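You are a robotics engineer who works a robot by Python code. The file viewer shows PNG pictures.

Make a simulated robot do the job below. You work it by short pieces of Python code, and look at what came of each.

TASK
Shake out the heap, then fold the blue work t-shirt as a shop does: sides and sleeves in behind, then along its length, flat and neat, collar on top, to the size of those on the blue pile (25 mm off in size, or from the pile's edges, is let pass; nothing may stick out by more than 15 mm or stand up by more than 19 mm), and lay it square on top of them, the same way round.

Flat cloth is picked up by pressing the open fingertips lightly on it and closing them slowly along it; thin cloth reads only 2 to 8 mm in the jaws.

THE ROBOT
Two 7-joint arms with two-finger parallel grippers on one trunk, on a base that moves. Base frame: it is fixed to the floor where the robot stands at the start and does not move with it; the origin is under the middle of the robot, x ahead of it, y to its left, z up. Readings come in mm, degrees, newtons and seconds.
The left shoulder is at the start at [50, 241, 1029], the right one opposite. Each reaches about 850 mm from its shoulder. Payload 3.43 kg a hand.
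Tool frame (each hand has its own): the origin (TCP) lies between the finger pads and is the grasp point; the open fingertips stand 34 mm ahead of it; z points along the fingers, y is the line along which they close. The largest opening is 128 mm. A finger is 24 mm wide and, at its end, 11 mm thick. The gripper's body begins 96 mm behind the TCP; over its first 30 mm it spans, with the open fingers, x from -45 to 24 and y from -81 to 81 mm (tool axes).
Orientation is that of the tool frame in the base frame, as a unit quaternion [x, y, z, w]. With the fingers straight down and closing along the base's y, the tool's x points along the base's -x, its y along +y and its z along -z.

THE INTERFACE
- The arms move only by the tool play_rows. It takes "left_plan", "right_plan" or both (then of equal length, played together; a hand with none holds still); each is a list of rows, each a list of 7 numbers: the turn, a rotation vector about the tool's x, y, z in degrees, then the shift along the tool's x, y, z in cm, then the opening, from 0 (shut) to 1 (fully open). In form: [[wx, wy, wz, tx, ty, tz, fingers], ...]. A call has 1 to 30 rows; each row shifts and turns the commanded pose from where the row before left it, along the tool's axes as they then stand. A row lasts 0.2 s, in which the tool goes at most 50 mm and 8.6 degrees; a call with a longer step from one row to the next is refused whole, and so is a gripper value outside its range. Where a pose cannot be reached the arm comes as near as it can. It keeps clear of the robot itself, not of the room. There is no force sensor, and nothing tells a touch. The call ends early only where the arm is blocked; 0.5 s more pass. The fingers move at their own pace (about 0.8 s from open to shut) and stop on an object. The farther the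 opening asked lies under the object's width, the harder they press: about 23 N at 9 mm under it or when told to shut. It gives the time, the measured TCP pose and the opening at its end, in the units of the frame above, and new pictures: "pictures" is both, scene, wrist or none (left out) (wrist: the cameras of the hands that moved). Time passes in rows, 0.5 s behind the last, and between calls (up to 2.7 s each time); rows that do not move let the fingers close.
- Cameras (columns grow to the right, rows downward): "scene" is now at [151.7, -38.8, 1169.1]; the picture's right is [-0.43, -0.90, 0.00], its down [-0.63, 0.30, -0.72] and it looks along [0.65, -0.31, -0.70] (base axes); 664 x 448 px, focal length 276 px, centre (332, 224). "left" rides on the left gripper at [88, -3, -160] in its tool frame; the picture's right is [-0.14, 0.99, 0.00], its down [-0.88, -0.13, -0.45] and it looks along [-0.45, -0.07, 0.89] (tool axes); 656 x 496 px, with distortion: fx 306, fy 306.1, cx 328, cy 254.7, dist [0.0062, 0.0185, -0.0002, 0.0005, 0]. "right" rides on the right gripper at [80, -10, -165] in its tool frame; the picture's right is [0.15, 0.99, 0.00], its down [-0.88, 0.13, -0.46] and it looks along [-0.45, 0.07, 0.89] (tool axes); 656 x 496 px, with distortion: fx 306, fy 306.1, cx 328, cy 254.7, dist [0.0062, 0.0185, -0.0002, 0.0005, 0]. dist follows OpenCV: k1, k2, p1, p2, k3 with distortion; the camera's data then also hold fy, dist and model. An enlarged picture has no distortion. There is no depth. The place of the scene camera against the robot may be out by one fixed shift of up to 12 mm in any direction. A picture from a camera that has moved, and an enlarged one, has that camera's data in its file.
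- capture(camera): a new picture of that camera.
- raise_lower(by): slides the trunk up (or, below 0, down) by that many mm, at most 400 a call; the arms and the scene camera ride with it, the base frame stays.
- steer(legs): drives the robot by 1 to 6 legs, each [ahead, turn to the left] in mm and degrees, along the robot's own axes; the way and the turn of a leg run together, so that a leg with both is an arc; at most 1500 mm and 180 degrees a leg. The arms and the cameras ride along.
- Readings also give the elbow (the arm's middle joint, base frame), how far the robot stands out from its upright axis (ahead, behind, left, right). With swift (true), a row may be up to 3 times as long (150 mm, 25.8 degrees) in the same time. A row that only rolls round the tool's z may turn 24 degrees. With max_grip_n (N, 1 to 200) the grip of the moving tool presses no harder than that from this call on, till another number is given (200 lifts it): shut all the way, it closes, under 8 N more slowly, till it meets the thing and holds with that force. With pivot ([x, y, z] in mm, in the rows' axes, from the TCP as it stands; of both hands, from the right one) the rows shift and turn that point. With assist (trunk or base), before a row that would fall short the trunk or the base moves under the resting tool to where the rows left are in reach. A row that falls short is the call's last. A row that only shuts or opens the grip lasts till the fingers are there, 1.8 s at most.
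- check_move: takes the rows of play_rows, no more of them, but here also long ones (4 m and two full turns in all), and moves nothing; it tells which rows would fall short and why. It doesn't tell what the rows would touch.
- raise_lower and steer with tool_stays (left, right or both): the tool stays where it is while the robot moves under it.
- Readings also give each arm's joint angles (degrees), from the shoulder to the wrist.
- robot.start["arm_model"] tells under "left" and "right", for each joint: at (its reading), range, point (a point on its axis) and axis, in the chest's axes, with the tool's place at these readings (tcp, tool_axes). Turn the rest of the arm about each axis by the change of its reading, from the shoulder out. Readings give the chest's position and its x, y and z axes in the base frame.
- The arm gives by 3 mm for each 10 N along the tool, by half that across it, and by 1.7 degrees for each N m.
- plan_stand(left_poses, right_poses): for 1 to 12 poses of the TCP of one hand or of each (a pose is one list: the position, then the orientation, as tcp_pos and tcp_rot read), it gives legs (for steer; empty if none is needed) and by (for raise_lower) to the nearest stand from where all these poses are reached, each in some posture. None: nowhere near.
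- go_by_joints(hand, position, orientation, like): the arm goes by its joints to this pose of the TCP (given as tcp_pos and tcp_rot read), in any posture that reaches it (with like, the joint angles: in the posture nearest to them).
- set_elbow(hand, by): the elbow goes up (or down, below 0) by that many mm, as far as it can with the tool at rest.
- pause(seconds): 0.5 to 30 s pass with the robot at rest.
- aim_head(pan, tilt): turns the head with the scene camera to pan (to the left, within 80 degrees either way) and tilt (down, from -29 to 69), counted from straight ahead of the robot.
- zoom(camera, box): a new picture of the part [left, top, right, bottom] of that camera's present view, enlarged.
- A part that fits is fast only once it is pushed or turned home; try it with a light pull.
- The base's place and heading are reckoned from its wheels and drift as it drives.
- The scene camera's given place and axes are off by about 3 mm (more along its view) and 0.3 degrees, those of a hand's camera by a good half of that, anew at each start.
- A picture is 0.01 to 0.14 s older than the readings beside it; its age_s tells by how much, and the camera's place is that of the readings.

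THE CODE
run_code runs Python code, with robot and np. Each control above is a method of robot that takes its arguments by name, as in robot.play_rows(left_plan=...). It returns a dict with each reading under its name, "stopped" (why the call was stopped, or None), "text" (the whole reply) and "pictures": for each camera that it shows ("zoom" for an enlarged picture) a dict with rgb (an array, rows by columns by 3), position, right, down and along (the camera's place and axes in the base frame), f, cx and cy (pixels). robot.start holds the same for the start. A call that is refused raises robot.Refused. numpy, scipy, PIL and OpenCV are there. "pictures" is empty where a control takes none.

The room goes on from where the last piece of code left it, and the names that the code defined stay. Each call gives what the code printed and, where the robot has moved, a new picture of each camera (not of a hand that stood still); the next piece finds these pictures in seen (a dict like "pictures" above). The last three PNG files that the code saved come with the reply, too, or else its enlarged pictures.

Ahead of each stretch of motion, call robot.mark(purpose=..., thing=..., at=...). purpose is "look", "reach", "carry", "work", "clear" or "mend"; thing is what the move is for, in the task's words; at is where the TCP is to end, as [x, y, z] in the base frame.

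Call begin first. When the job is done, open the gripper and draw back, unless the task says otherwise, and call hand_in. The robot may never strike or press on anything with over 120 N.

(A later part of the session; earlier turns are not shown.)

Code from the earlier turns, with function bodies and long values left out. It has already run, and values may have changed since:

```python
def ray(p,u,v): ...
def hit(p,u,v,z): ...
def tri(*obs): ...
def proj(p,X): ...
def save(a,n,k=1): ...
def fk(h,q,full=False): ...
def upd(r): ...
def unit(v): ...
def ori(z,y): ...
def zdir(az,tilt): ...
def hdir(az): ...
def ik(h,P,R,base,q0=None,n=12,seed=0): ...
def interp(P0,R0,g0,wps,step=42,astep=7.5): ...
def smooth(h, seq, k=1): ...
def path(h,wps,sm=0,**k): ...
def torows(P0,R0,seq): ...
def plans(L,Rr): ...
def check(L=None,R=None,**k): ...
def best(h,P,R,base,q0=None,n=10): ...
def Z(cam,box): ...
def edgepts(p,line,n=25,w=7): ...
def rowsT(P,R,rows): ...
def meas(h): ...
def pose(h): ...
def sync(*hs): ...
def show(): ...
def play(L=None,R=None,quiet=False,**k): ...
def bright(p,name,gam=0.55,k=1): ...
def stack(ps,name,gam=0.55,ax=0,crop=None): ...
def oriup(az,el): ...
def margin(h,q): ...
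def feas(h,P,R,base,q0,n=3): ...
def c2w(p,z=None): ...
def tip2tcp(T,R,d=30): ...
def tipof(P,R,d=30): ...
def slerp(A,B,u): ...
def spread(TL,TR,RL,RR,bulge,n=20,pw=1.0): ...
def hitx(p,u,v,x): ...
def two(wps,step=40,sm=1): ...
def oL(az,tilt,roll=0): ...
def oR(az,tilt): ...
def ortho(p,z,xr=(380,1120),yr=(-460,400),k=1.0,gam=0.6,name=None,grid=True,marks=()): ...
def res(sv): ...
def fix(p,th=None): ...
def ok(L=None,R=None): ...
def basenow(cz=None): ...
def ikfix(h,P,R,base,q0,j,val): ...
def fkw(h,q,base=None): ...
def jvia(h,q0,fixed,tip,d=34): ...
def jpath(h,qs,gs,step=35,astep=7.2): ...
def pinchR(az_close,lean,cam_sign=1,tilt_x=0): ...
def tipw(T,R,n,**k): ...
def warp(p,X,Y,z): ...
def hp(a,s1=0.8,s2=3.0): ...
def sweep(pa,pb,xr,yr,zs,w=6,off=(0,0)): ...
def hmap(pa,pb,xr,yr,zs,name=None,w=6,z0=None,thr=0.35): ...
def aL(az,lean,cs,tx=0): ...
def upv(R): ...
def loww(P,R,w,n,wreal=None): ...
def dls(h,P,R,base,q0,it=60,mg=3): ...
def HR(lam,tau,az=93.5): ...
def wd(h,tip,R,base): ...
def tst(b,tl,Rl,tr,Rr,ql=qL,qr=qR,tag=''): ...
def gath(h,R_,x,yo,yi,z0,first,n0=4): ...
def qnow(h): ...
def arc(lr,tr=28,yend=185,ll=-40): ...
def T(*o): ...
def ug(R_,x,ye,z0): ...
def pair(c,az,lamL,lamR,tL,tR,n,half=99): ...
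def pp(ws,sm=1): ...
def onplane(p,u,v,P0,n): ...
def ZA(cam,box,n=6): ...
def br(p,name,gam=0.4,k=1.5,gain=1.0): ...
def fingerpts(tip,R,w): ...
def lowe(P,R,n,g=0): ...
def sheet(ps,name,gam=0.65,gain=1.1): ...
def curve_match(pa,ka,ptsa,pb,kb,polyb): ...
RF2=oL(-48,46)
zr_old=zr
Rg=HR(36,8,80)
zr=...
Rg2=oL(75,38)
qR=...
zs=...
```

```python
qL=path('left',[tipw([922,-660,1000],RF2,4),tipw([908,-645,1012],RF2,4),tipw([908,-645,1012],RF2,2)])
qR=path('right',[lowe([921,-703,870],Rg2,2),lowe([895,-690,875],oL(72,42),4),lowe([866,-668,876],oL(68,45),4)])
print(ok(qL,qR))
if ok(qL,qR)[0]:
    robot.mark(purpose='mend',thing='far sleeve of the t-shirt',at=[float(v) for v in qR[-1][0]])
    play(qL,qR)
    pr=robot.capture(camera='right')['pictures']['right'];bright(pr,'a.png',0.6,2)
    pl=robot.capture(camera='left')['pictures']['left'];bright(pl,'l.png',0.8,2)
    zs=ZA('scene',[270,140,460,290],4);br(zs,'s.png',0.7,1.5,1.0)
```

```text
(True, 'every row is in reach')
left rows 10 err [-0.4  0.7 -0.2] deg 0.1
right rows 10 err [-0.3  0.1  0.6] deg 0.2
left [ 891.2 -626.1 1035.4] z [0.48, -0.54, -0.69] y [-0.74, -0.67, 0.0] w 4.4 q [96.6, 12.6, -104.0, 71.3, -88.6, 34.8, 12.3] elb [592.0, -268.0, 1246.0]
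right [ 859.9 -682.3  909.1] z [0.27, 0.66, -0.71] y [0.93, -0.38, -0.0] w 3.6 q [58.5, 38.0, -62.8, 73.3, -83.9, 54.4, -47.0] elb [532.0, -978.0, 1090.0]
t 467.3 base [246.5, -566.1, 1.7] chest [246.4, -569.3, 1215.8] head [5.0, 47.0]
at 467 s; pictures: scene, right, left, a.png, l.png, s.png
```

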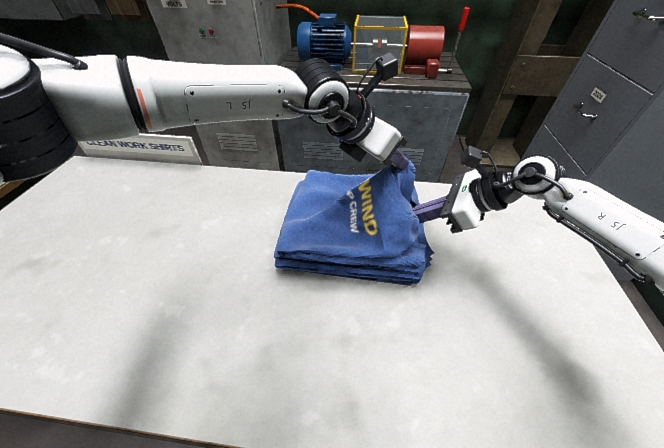

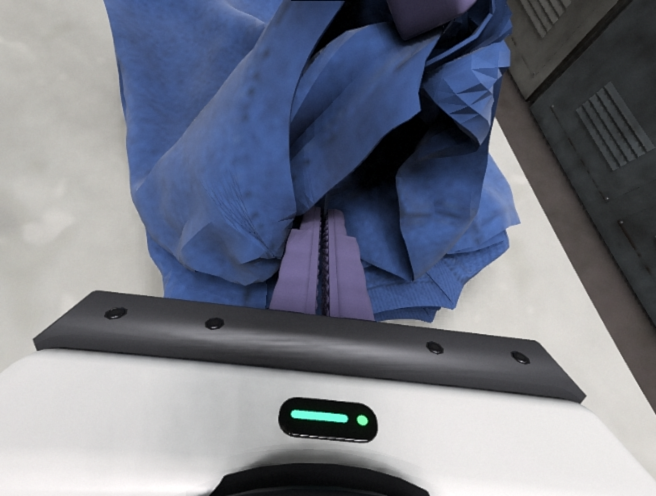

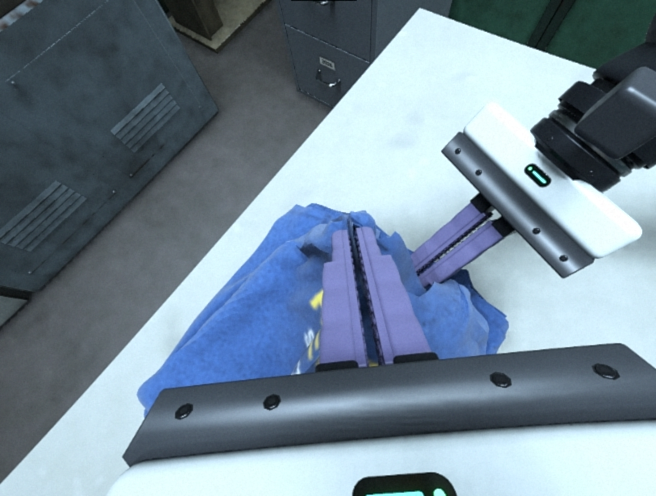

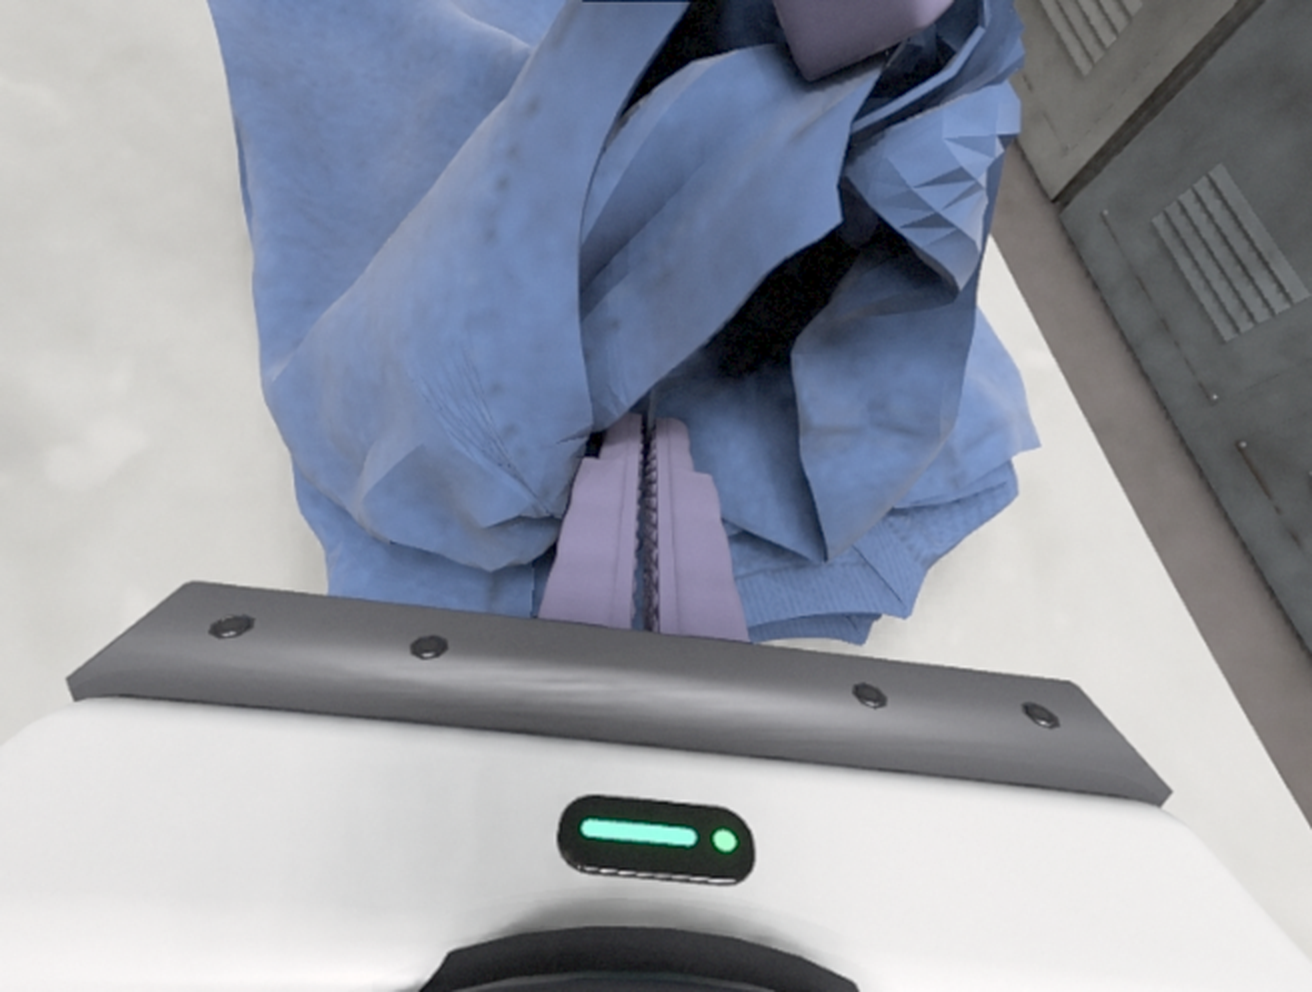

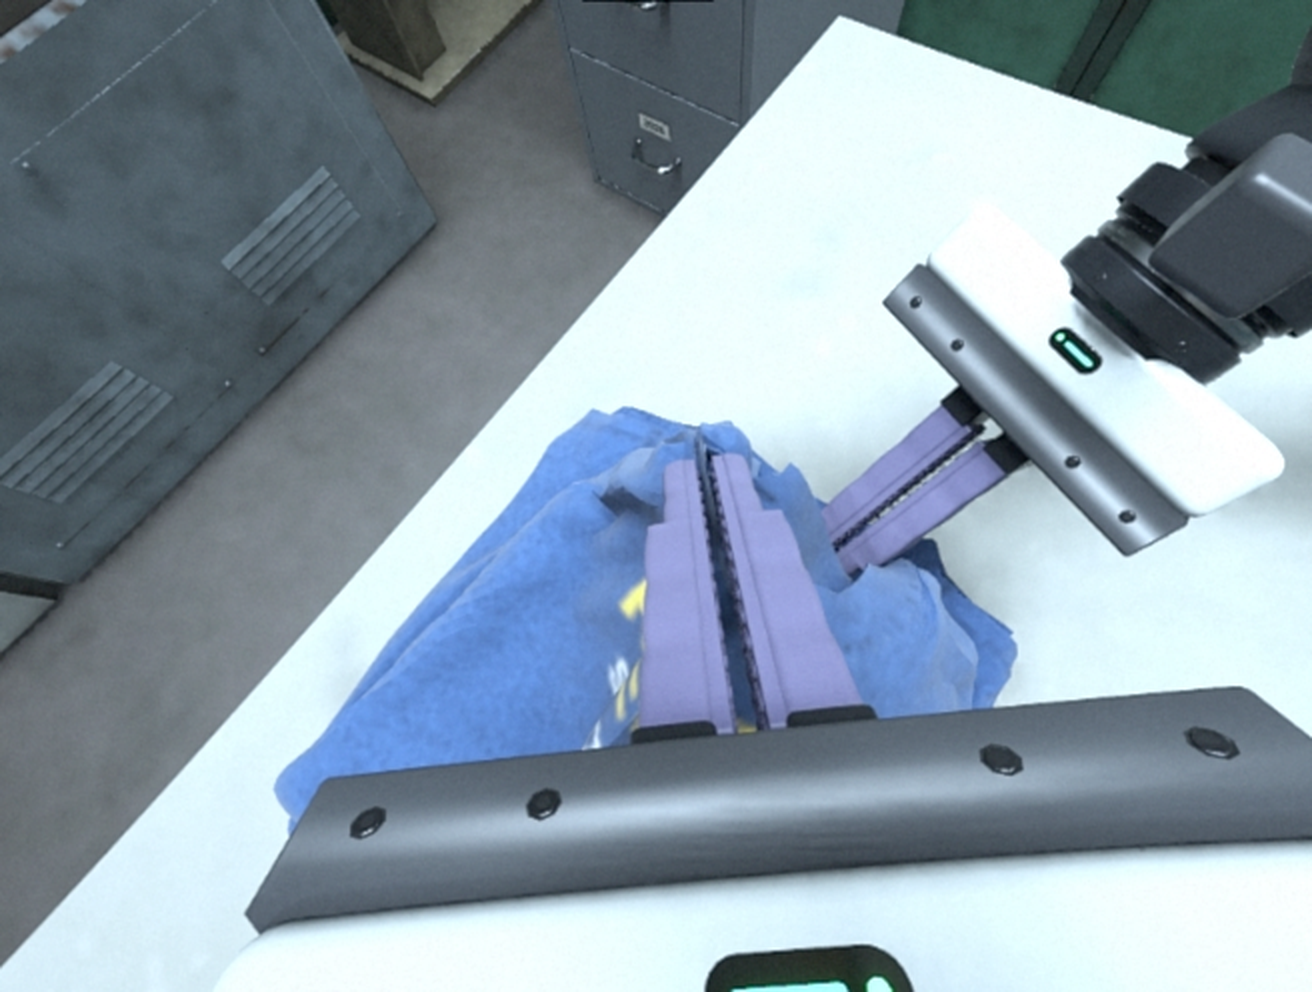

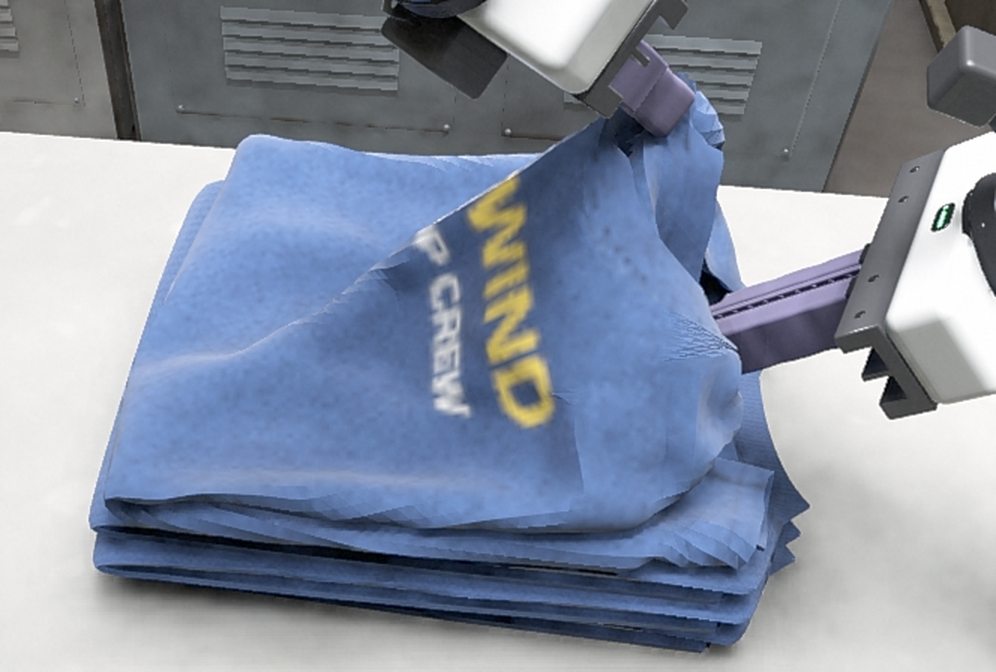

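```python
RF3=oL(-46,49)
qL=path('left',[tipw([945,-662,998],RF3,3),tipw([968,-682,968],RF3,3),tipw([970,-692,942],RF3,3)])
print(ok(qL,None))
if ok(qL,None)[0]:
    robot.mark(purpose='mend',thing='far shoulder of the t-shirt',at=[float(v) for v in qL[-1][0]])
    play(qL,None)
    pr=robot.capture(camera='right')['pictures']['right'];bright(pr,'a.png',0.6,2)
    pl=robot.capture(camera='left')['pictures']['left'];bright(pl,'l.png',0.8,2)
    ortho(pl,885,(720,1080),(-780,-360),2.2,gam=0.8,name='o.png')
```

```text
(True, 'every row is in reach')
left rows 9 err [ 0.   0.5 -0.2] deg 0.3
left [ 952.2 -673.   964.1] z [0.53, -0.54, -0.66] y [-0.72, -0.7, 0.0] w 4.4 q [82.5, -5.3, -97.9, 37.6, -82.3, 31.0, -8.5] elb [594.0, -365.0, 1173.0]
right [ 859.9 -682.5  909.2] z [0.26, 0.66, -0.71] y [0.93, -0.37, -0.0] w 3.6 q [58.5, 38.0, -62.8, 73.2, -83.8, 54.4, -47.1] elb [532.0, -978.0, 1090.0]
t 469.7 base [246.6, -566.1, 1.7] chest [246.4, -569.4, 1215.8] head [5.0, 47.0]
at 470 s; pictures: scene, left, a.png, l.png, o.png
```

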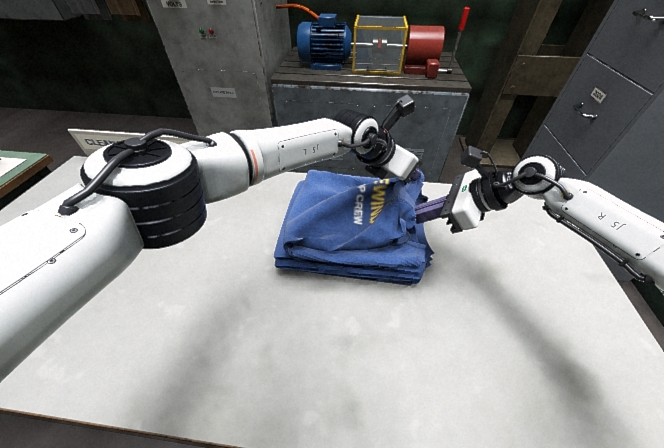

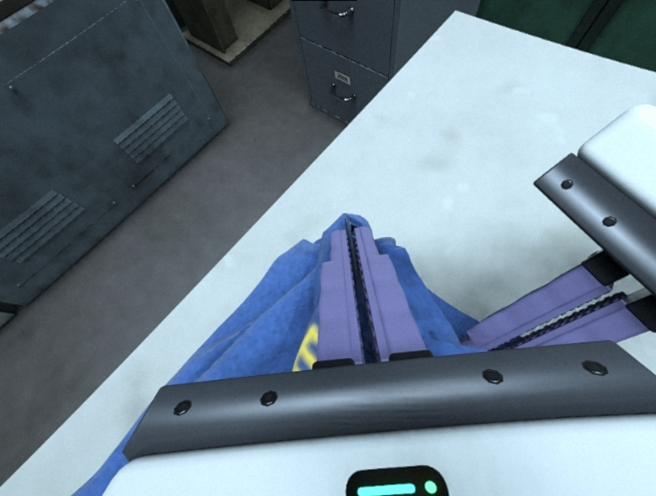

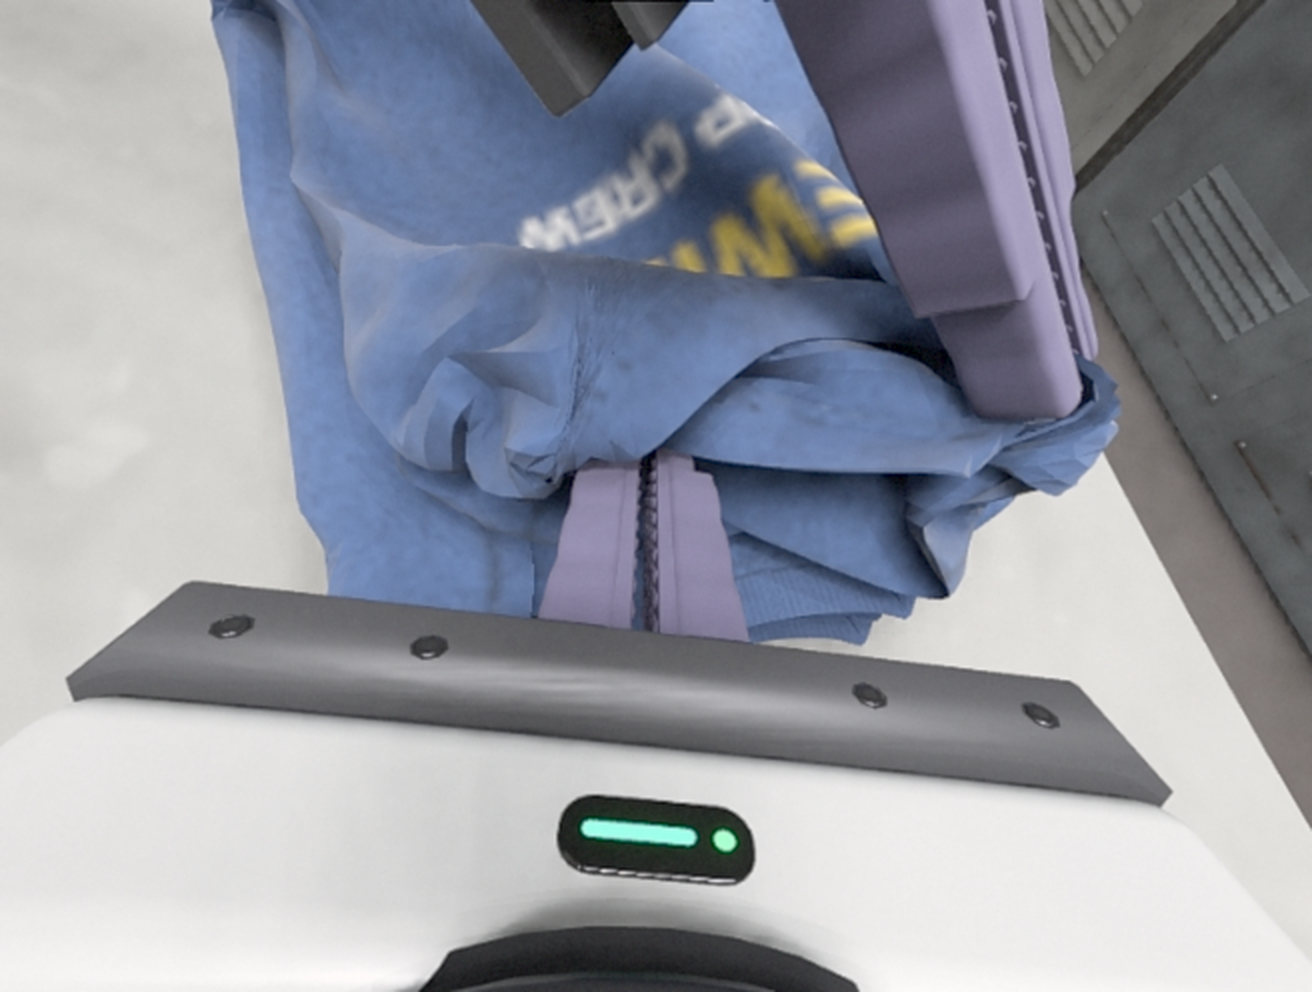

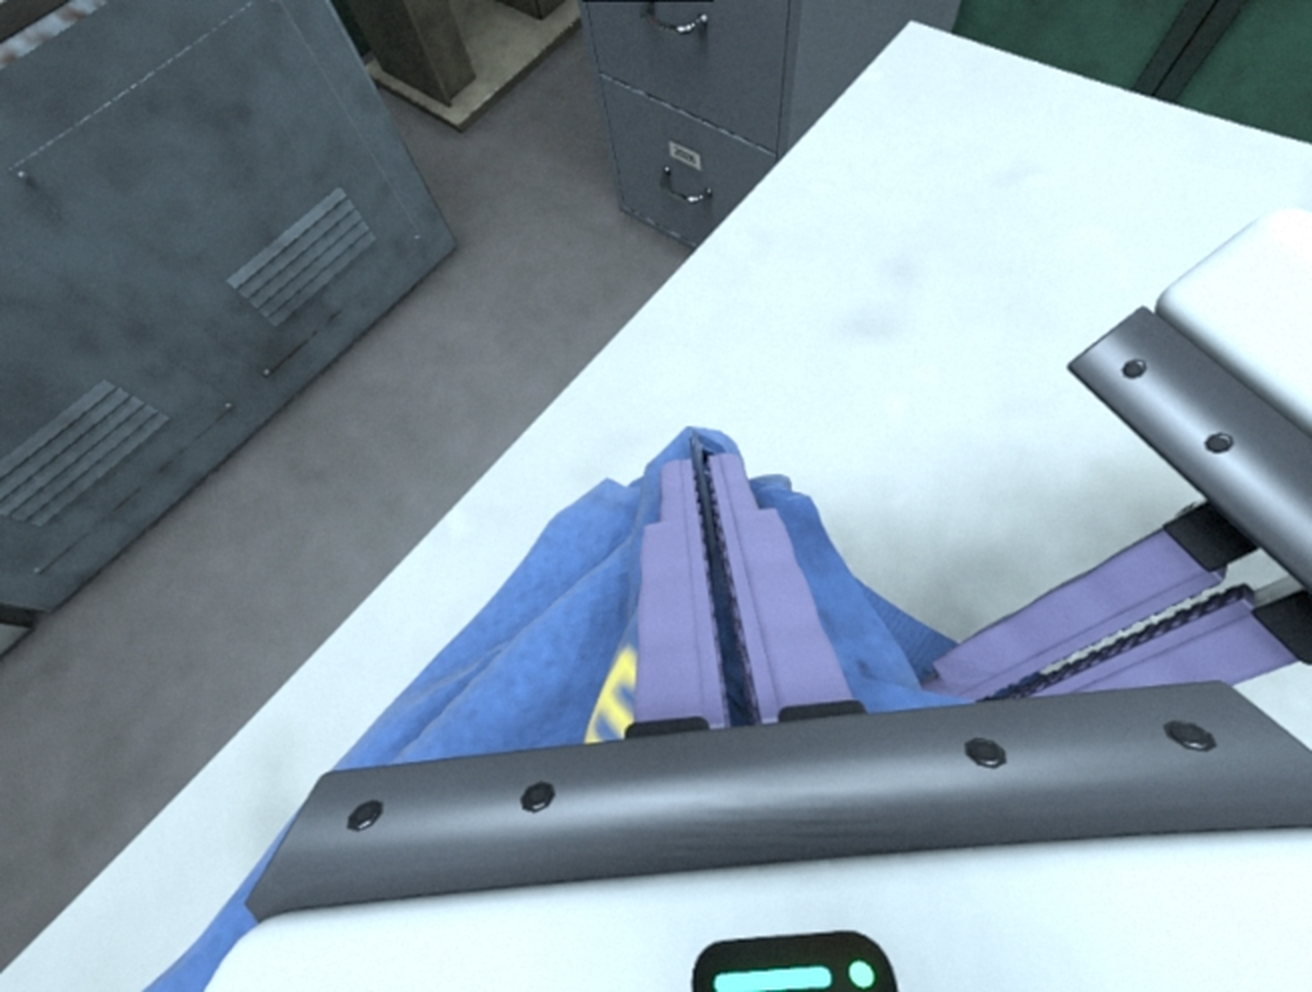

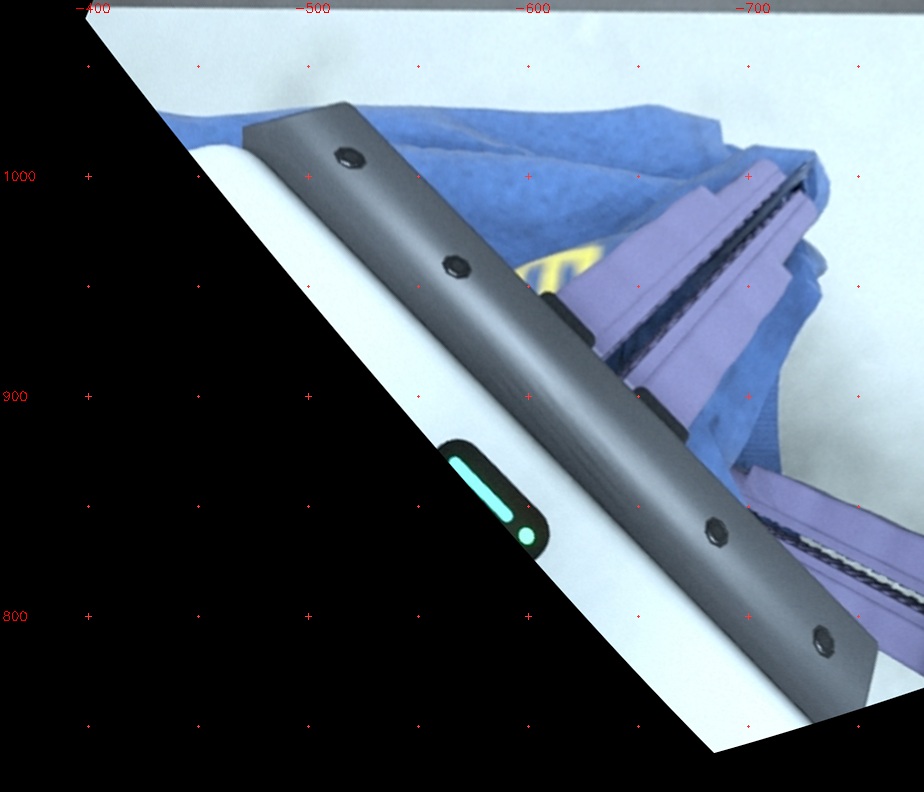

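```python
zs=ZA('scene',[265,160,445,290],5);br(zs,'s.png',0.7,2,1.0)
zs2=ZA('scene',[268,225,348,280],5);br(zs2,'a.png',0.7,1.5,1.0)
zr=ZA('right',[330,150,570,340],5);br(zr,'r.png',0.55,2,1.2)
```

```text
at 470 s; pictures: s.png, a.png, r.png
```

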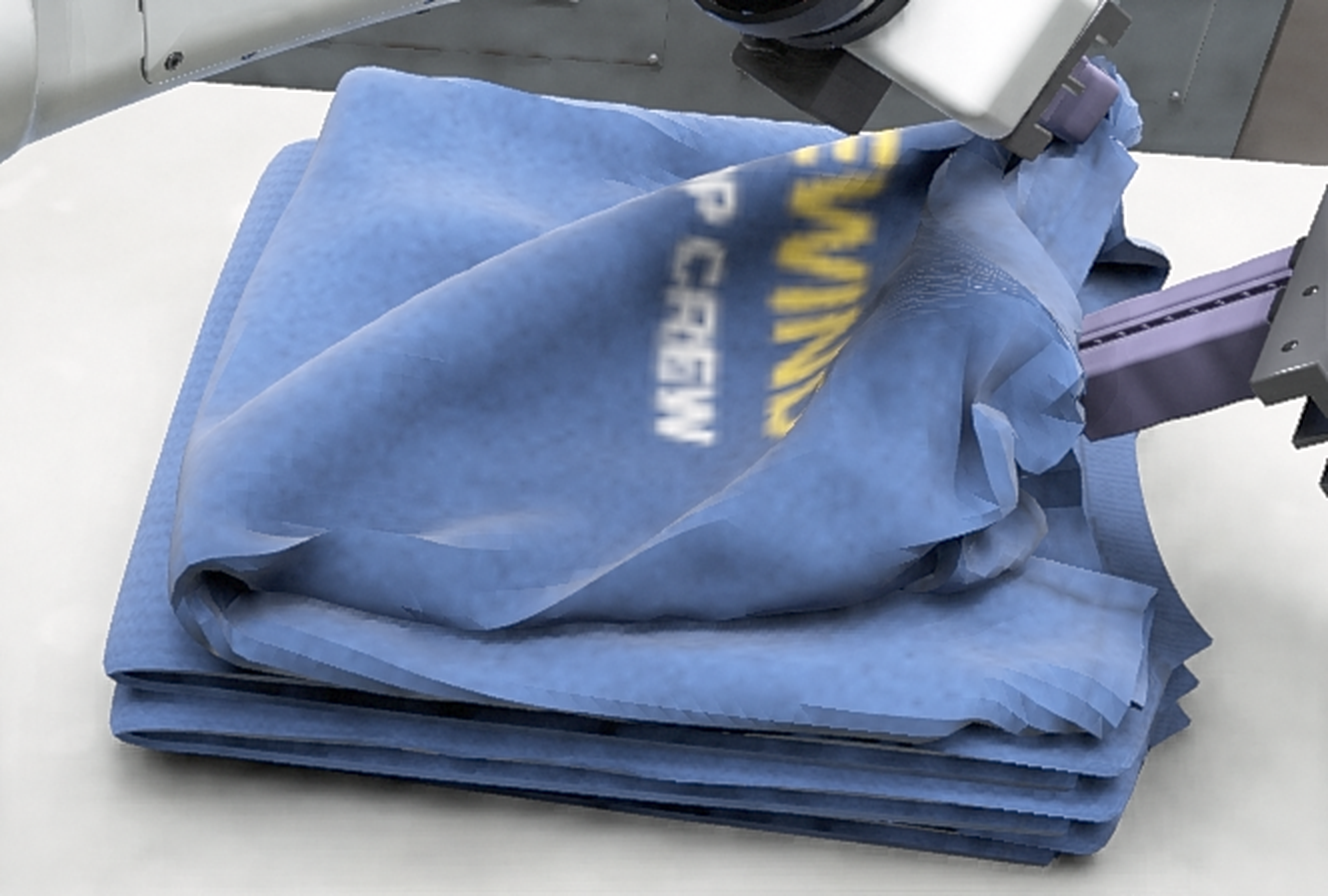

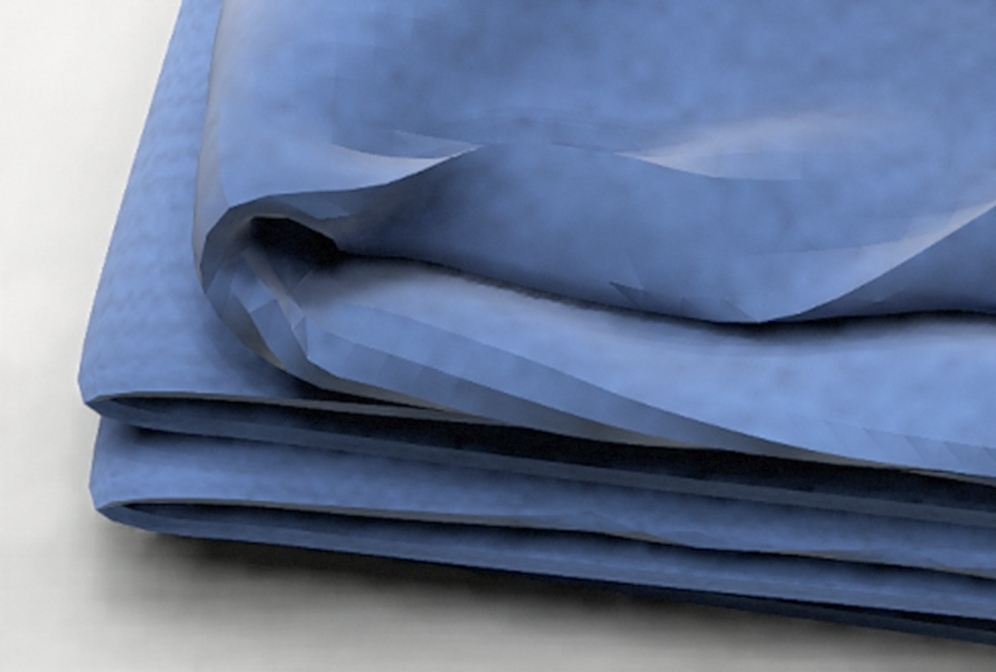

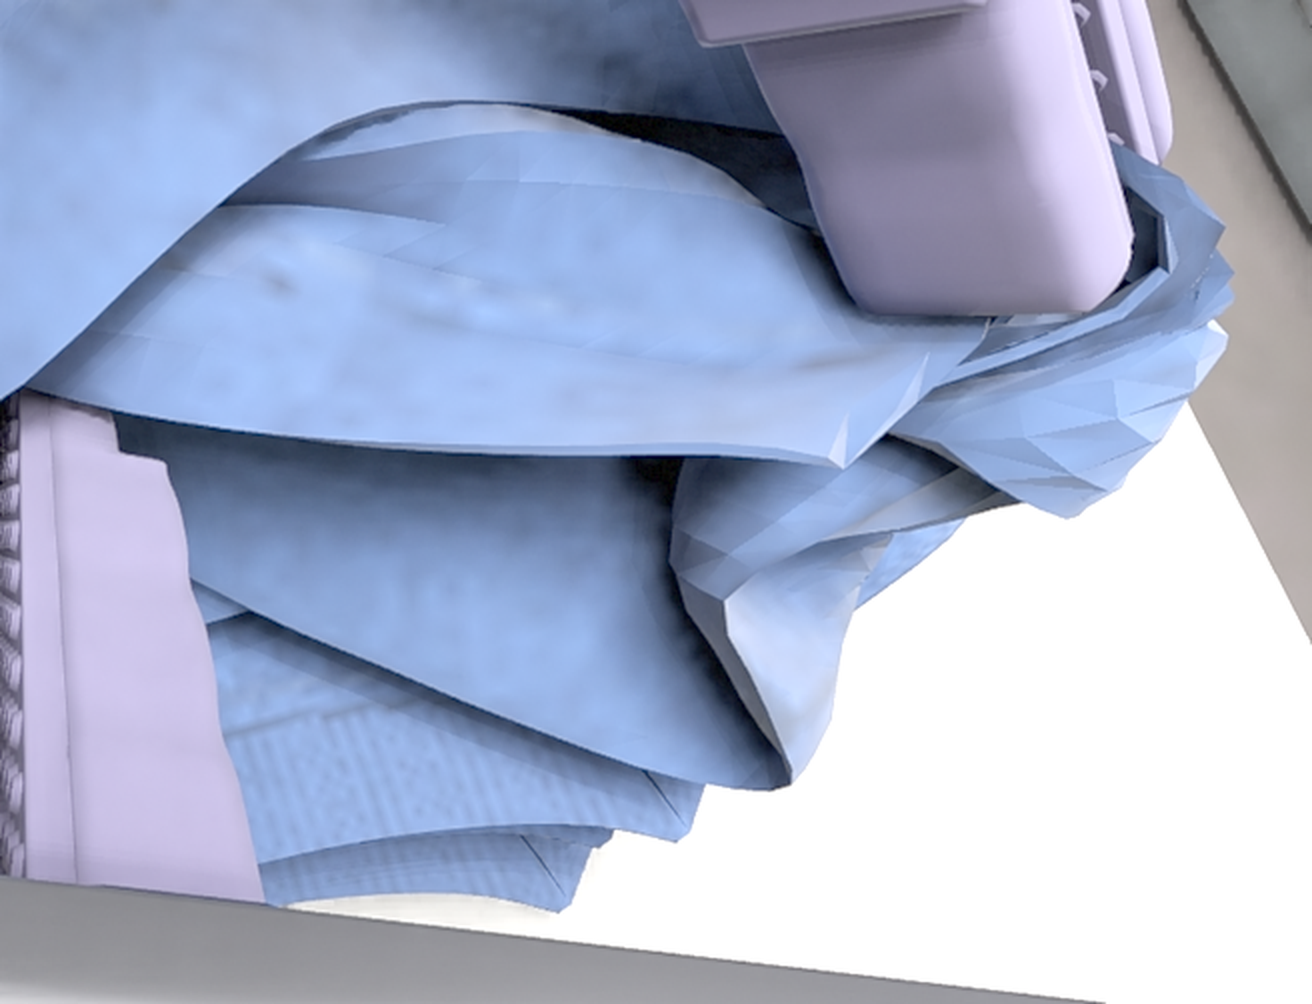

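```python
f=fix(zs)
for z in (875,890):
    print(z,'U',[hit(f,u/2,v/2,z).round()[:2].tolist() for u,v in [(172,590),(178,490),(195,420),(240,290),(290,180),(320,130),(342,78)]])
    print(z,'near edge top',[hit(f,u/2,v/2,z).round()[:2].tolist() for u,v in [(250,590),(400,612),(480,630),(600,620),(750,618),(850,607),(930,592),(1030,560)]])
print('pile end',[hit(f,u/2,v/2,852).round()[:2].tolist() for u,v in [(105,665),(150,490),(210,290),(265,175),(290,143)]])
print('hem near',[hit(f,u/2,v/2,862).round()[:2].tolist() for u,v in [(240,665),(450,700),(700,727),(920,742),(1100,735)]])
print('print',[hit(f,u/2,v/2,895).round()[:2].tolist() for u,v in [(685,442),(780,432)]])
```

```text
875 U [[771.0, -406.0], [812.0, -398.0], [845.0, -396.0], [912.0, -397.0], [976.0, -403.0], [1009.0, -409.0], [1044.0, -411.0]]
875 near edge top [[774.0, -430.0], [770.0, -479.0], [766.0, -505.0], [775.0, -542.0], [781.0, -589.0], [789.0, -620.0], [798.0, -645.0], [816.0, -678.0]]
890 U [[759.0, -411.0], [800.0, -403.0], [831.0, -401.0], [896.0, -402.0], [958.0, -408.0], [990.0, -414.0], [1024.0, -416.0]]
890 near edge top [[762.0, -434.0], [759.0, -482.0], [755.0, -507.0], [763.0, -542.0], [769.0, -588.0], [777.0, -618.0], [786.0, -642.0], [803.0, -674.0]]
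pile end [[755.0, -384.0], [831.0, -380.0], [935.0, -378.0], [1006.0, -385.0], [1028.0, -391.0]]
hem near [[754.0, -430.0], [748.0, -498.0], [747.0, -576.0], [750.0, -643.0], [759.0, -698.0]]
print [[836.0, -564.0], [844.0, -595.0]]
at 470 s; pictures: none, as the robot has not moved
```

```python
Rr=oL(68,45)
qL=path('left',[tipw([932,-668,990],RF2,5)])
qR=path('right',[lowe([866,-668,876],Rr,3),lowe([865,-667,871],Rr,1),lowe([865,-667,871],Rr,2,g=26/128),lowe([868,-705,898],Rr,2,g=26/128),lowe([890,-765,910],Rr,3,g=30/128),lowe([935,-790,915],Rr,2,g=30/128)])
print(ok(qL,qR))
if ok(qL,qR)[0]:
    robot.mark(purpose='mend',thing='far shoulder seam of the t-shirt',at=[float(v) for v in qR[-1][0]])
    play(qL,qR)
    pr=robot.capture(camera='right')['pictures']['right'];bright(pr,'a.png',0.6,2)
    zs=ZA('scene',[265,150,455,290],4);br(zs,'s.png',0.7,2,1.0)
```

```text
(True, 'every row is in reach')
left rows 13 err [-0.3  0.8 -0. ] deg 0.3
right rows 13 err [-1.2 -0.1  1.2] deg 0.2
left [ 915.3 -649.  1013.6] z [0.49, -0.53, -0.69] y [-0.74, -0.67, -0.0] w 4.4 q [91.8, 5.8, -101.8, 59.4, -86.7, 34.8, 5.6] elb [598.0, -305.0, 1222.0]
right [ 928.  -804.5  948.7] z [0.26, 0.66, -0.71] y [0.93, -0.37, -0.0] w 29.6 q [69.2, 32.7, -56.9, 37.8, -74.6, 72.3, -73.3] elb [565.0, -954.0, 1130.0]
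t 473.0 base [246.5, -566.1, 1.7] chest [246.3, -569.4, 1215.8] head [5.0, 47.0]
at 473 s; pictures: scene, right, left, a.png, s.png
```

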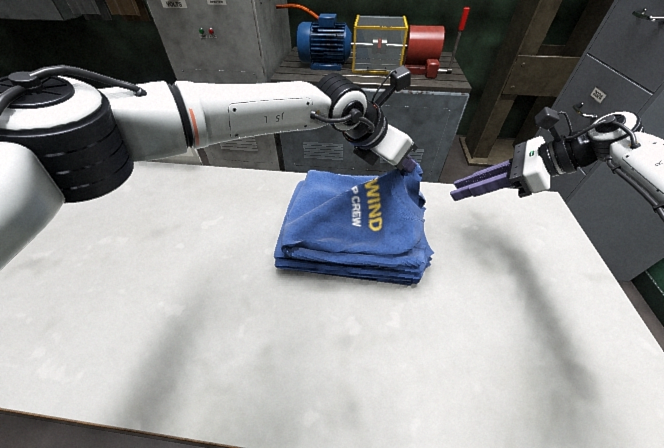

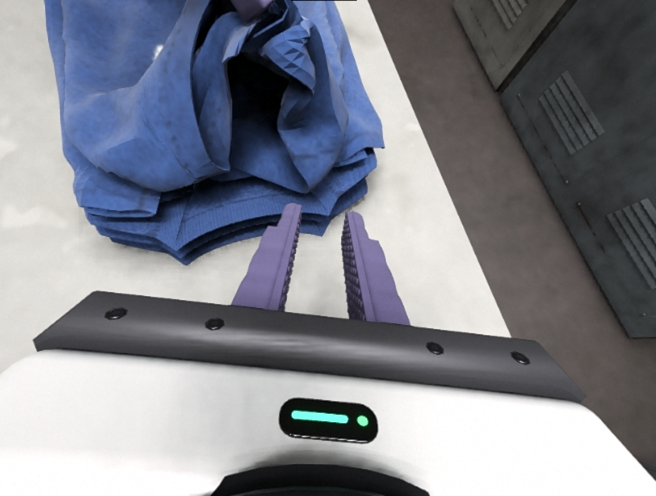

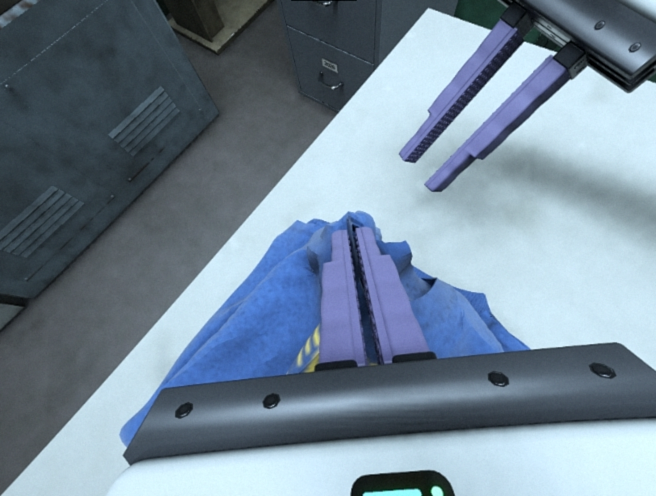

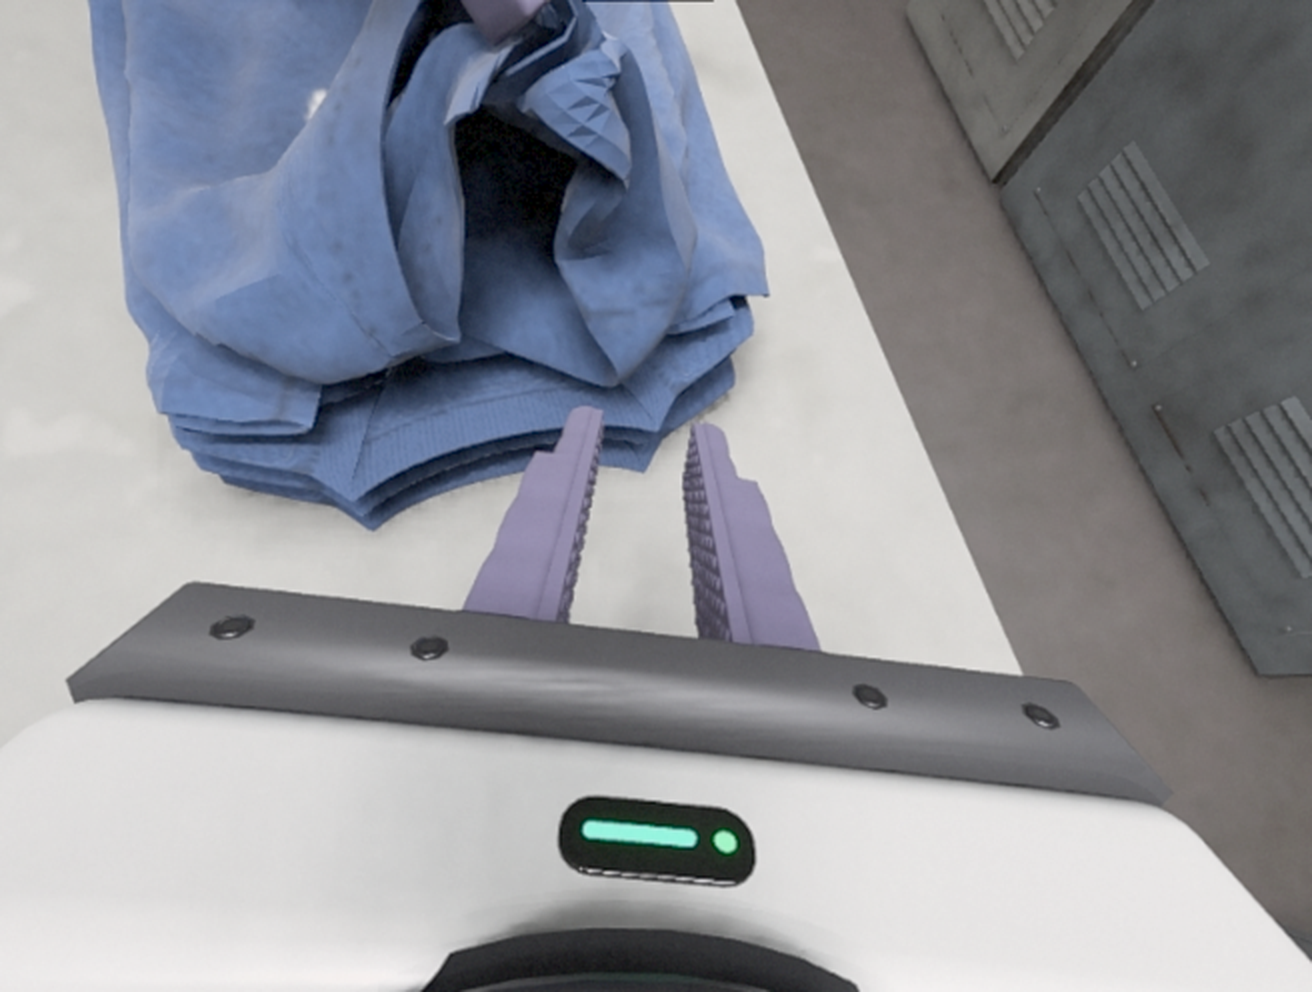

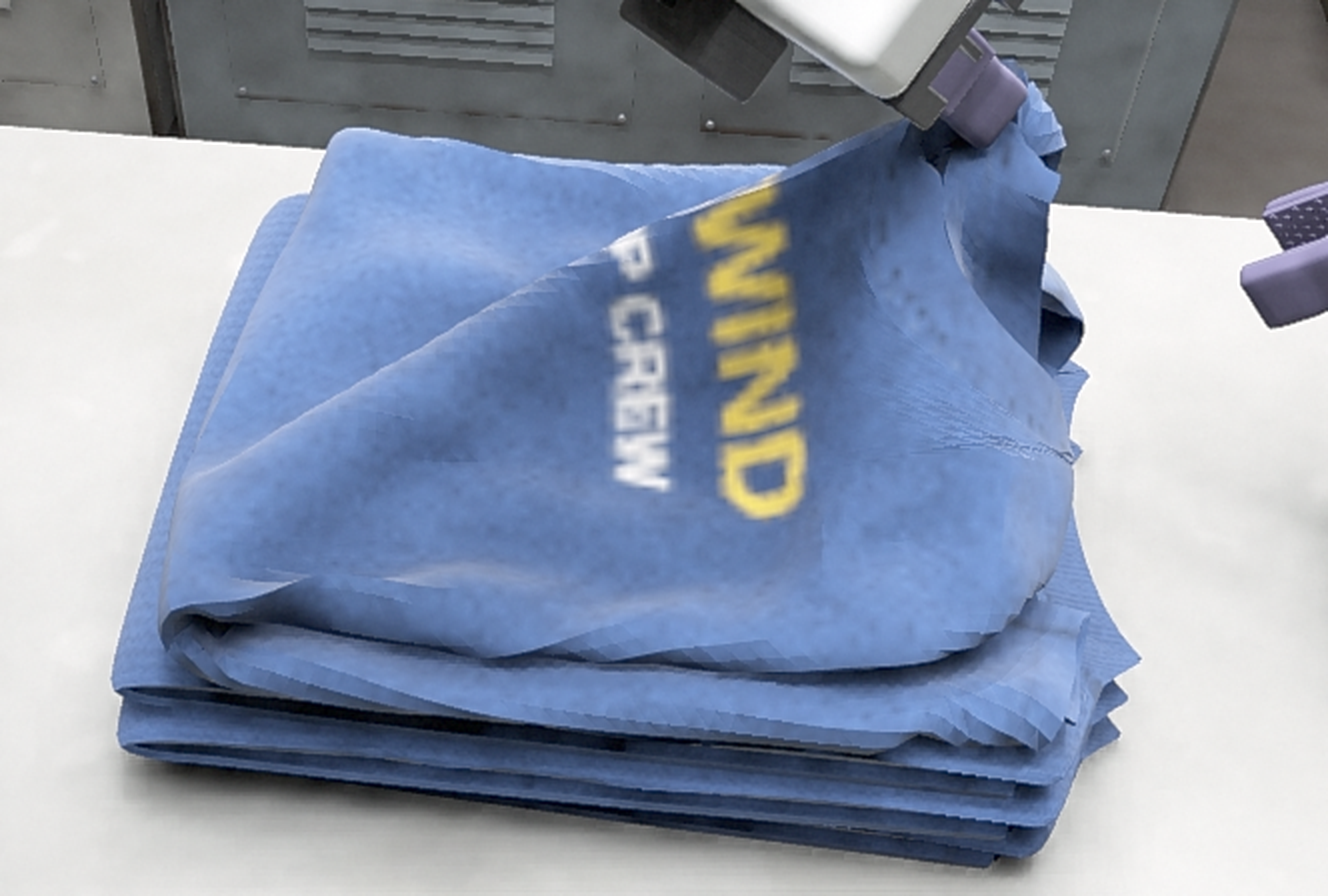

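```python
zr=ZA('right',[190,0,400,215],8);br(zr,'r.png',0.5,2,1.3)
zl=ZA('left',[270,190,450,320],5);br(zl,'l.png',0.85,1.5,1.0)
zs3=ZA('scene',[395,155,440,225],5);br(zs3,'s.png',0.7,1.5,1.0)
print(zr['position'])
```

```text
[ 897.8 -860.  1121. ]
at 473 s; pictures: r.png, l.png, s.png
```

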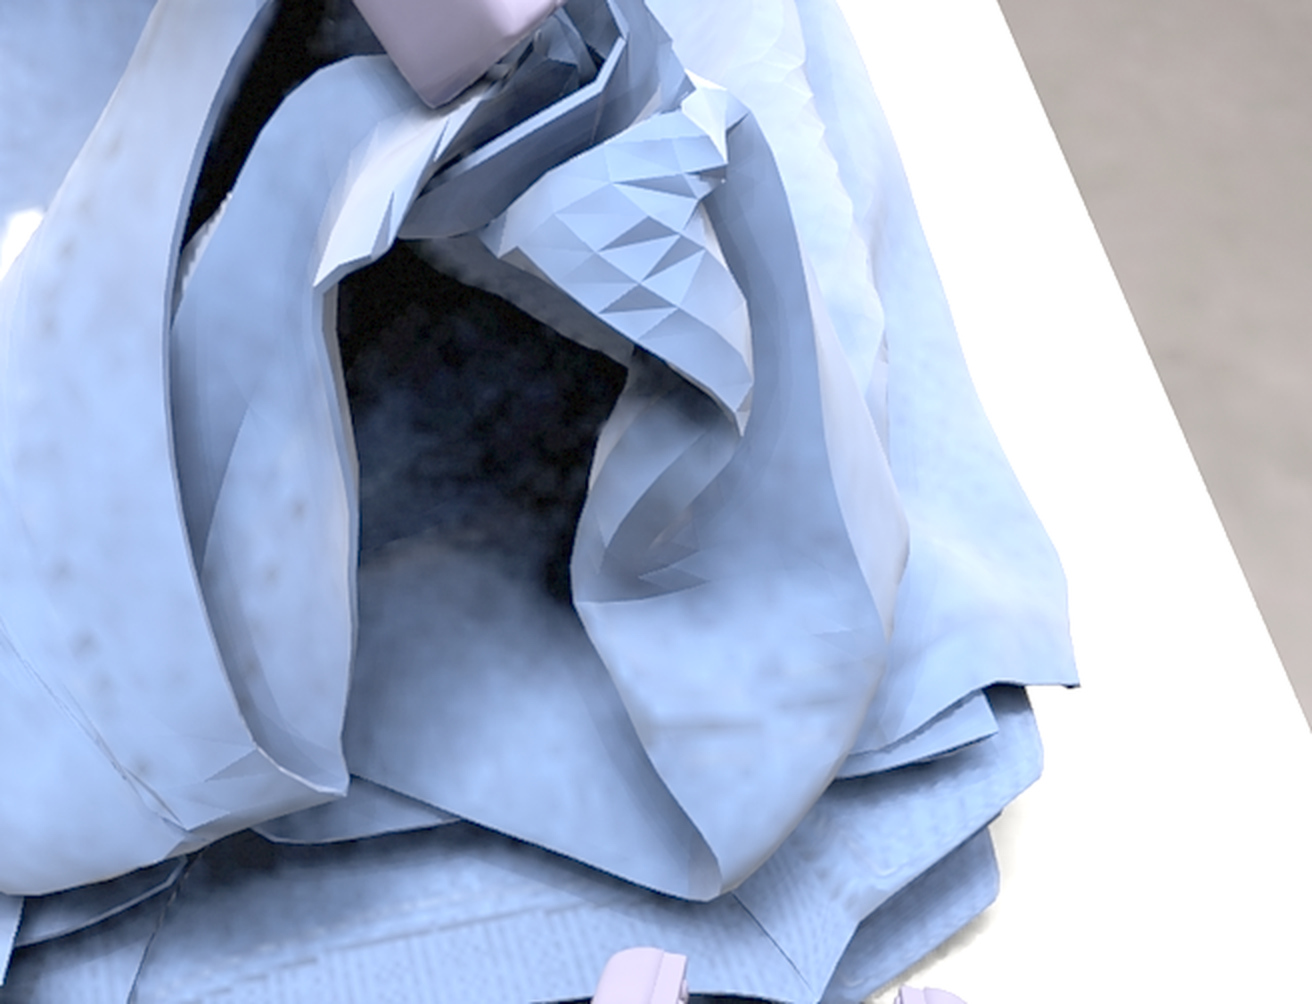

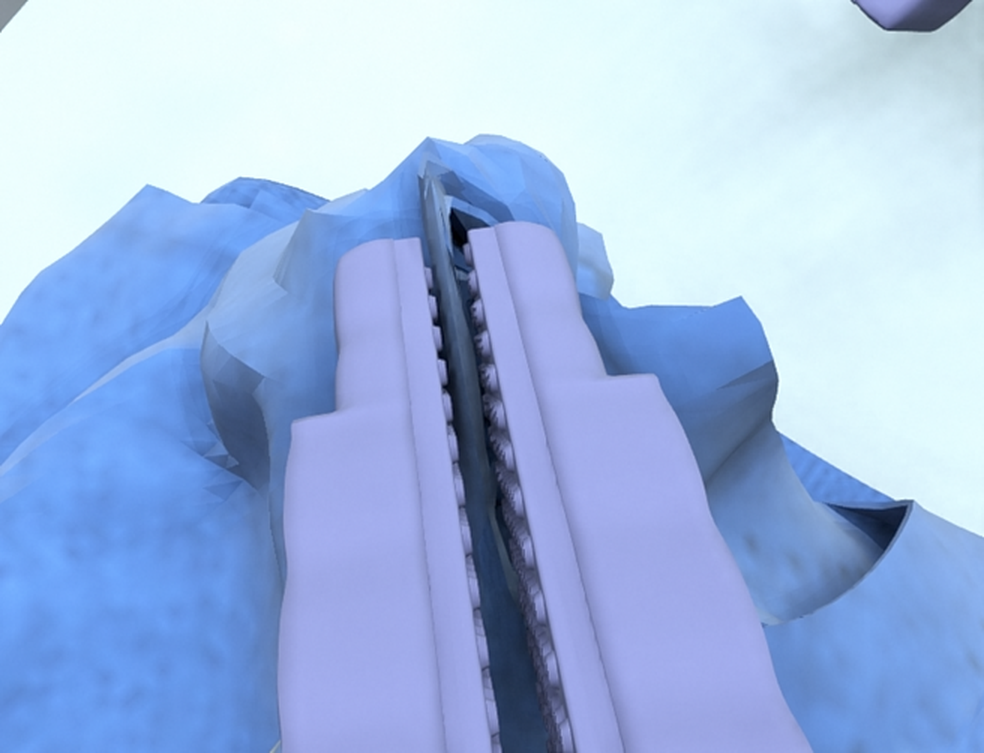

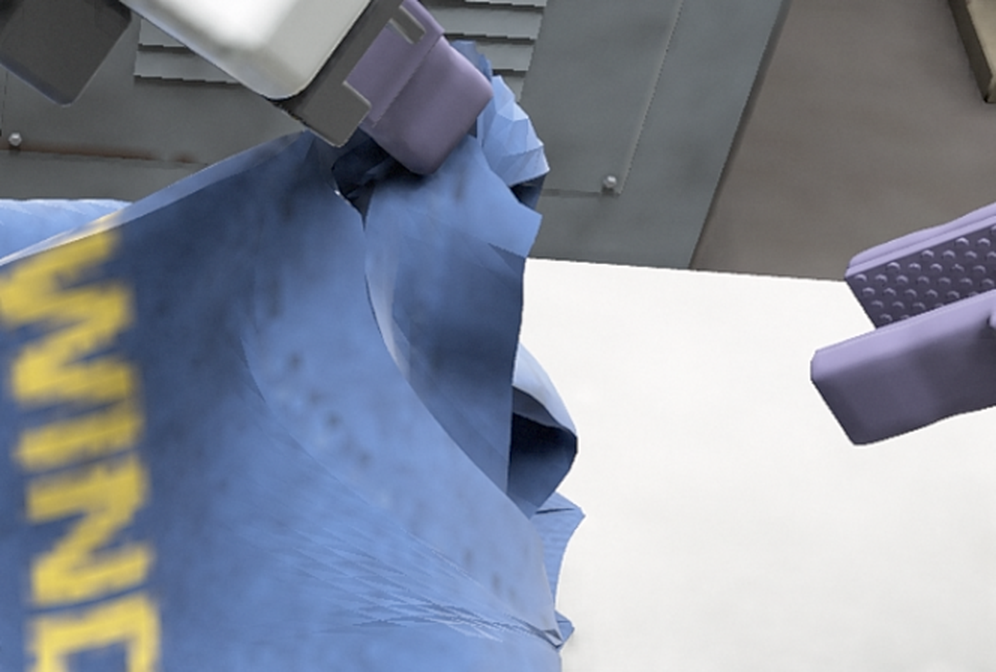

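```python
print('kink',T((zr,2,720,890),(fix(zs3),1.5,577,445)),T((zr,2,720,890),(zl,1.5,612,293)))
print('knot',T((zr,2,745,420),(fix(zs3),1.5,548,172)),'bandcorner',T((zr,2,315,288),(fix(zs3),1.5,540,217),(zl,1.5,742,297)))
for z in (900,915,930,945): print(z,[hit(zr,u/2,v/2,z).round()[:2].tolist() for u,v in [(630,360),(590,470),(575,600)]])
zr_old=zr
qR=path('right',[tipw([942,-745,925],Rr,3,g=34/128)])
print(ok(None,qR))
play(None,qR)
pr=robot.capture(camera='right')['pictures']['right'];bright(pr,'a.png',0.6,2)
zr=ZA('right',[170,20,420,290],8);br(zr,'r.png',0.5,2,1.3)
```

```text
kink (array([ 945., -730.,  881.]), [2.5, 2.5]) (array([ 942., -726.,  868.]), [4.0, 4.0])
knot (array([ 951., -704.,  962.]), [1.6, 1.6]) bandcorner (array([ 902., -693.,  983.]), [5.3, 3.7, 2.1])
900 [[952.0, -628.0], [939.0, -652.0], [929.0, -680.0]]
915 [[948.0, -644.0], [936.0, -666.0], [927.0, -692.0]]
930 [[945.0, -659.0], [933.0, -680.0], [925.0, -705.0]]
945 [[941.0, -675.0], [930.0, -695.0], [923.0, -717.0]]
(True, 'every row is in reach')
right rows 3 err [-0.8 -0.   0.6] deg 0.1
left [ 915.3 -649.  1013.4] z [0.49, -0.53, -0.69] y [-0.74, -0.67, -0.0] w 4.4 q [91.8, 5.8, -101.8, 59.4, -86.6, 34.8, 5.5] elb [598.0, -305.0, 1221.0]
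right [ 932.2 -767.3  949.6] z [0.27, 0.66, -0.71] y [0.93, -0.37, 0.0] w 34.5 q [69.1, 30.7, -58.1, 41.3, -76.0, 69.2, -68.6] elb [570.0, -944.0, 1127.0]
t 474.2 base [246.5, -566.1, 1.7] chest [246.3, -569.4, 1215.8] head [5.0, 47.0]
at 474 s; pictures: scene, right, a.png, r.png
```

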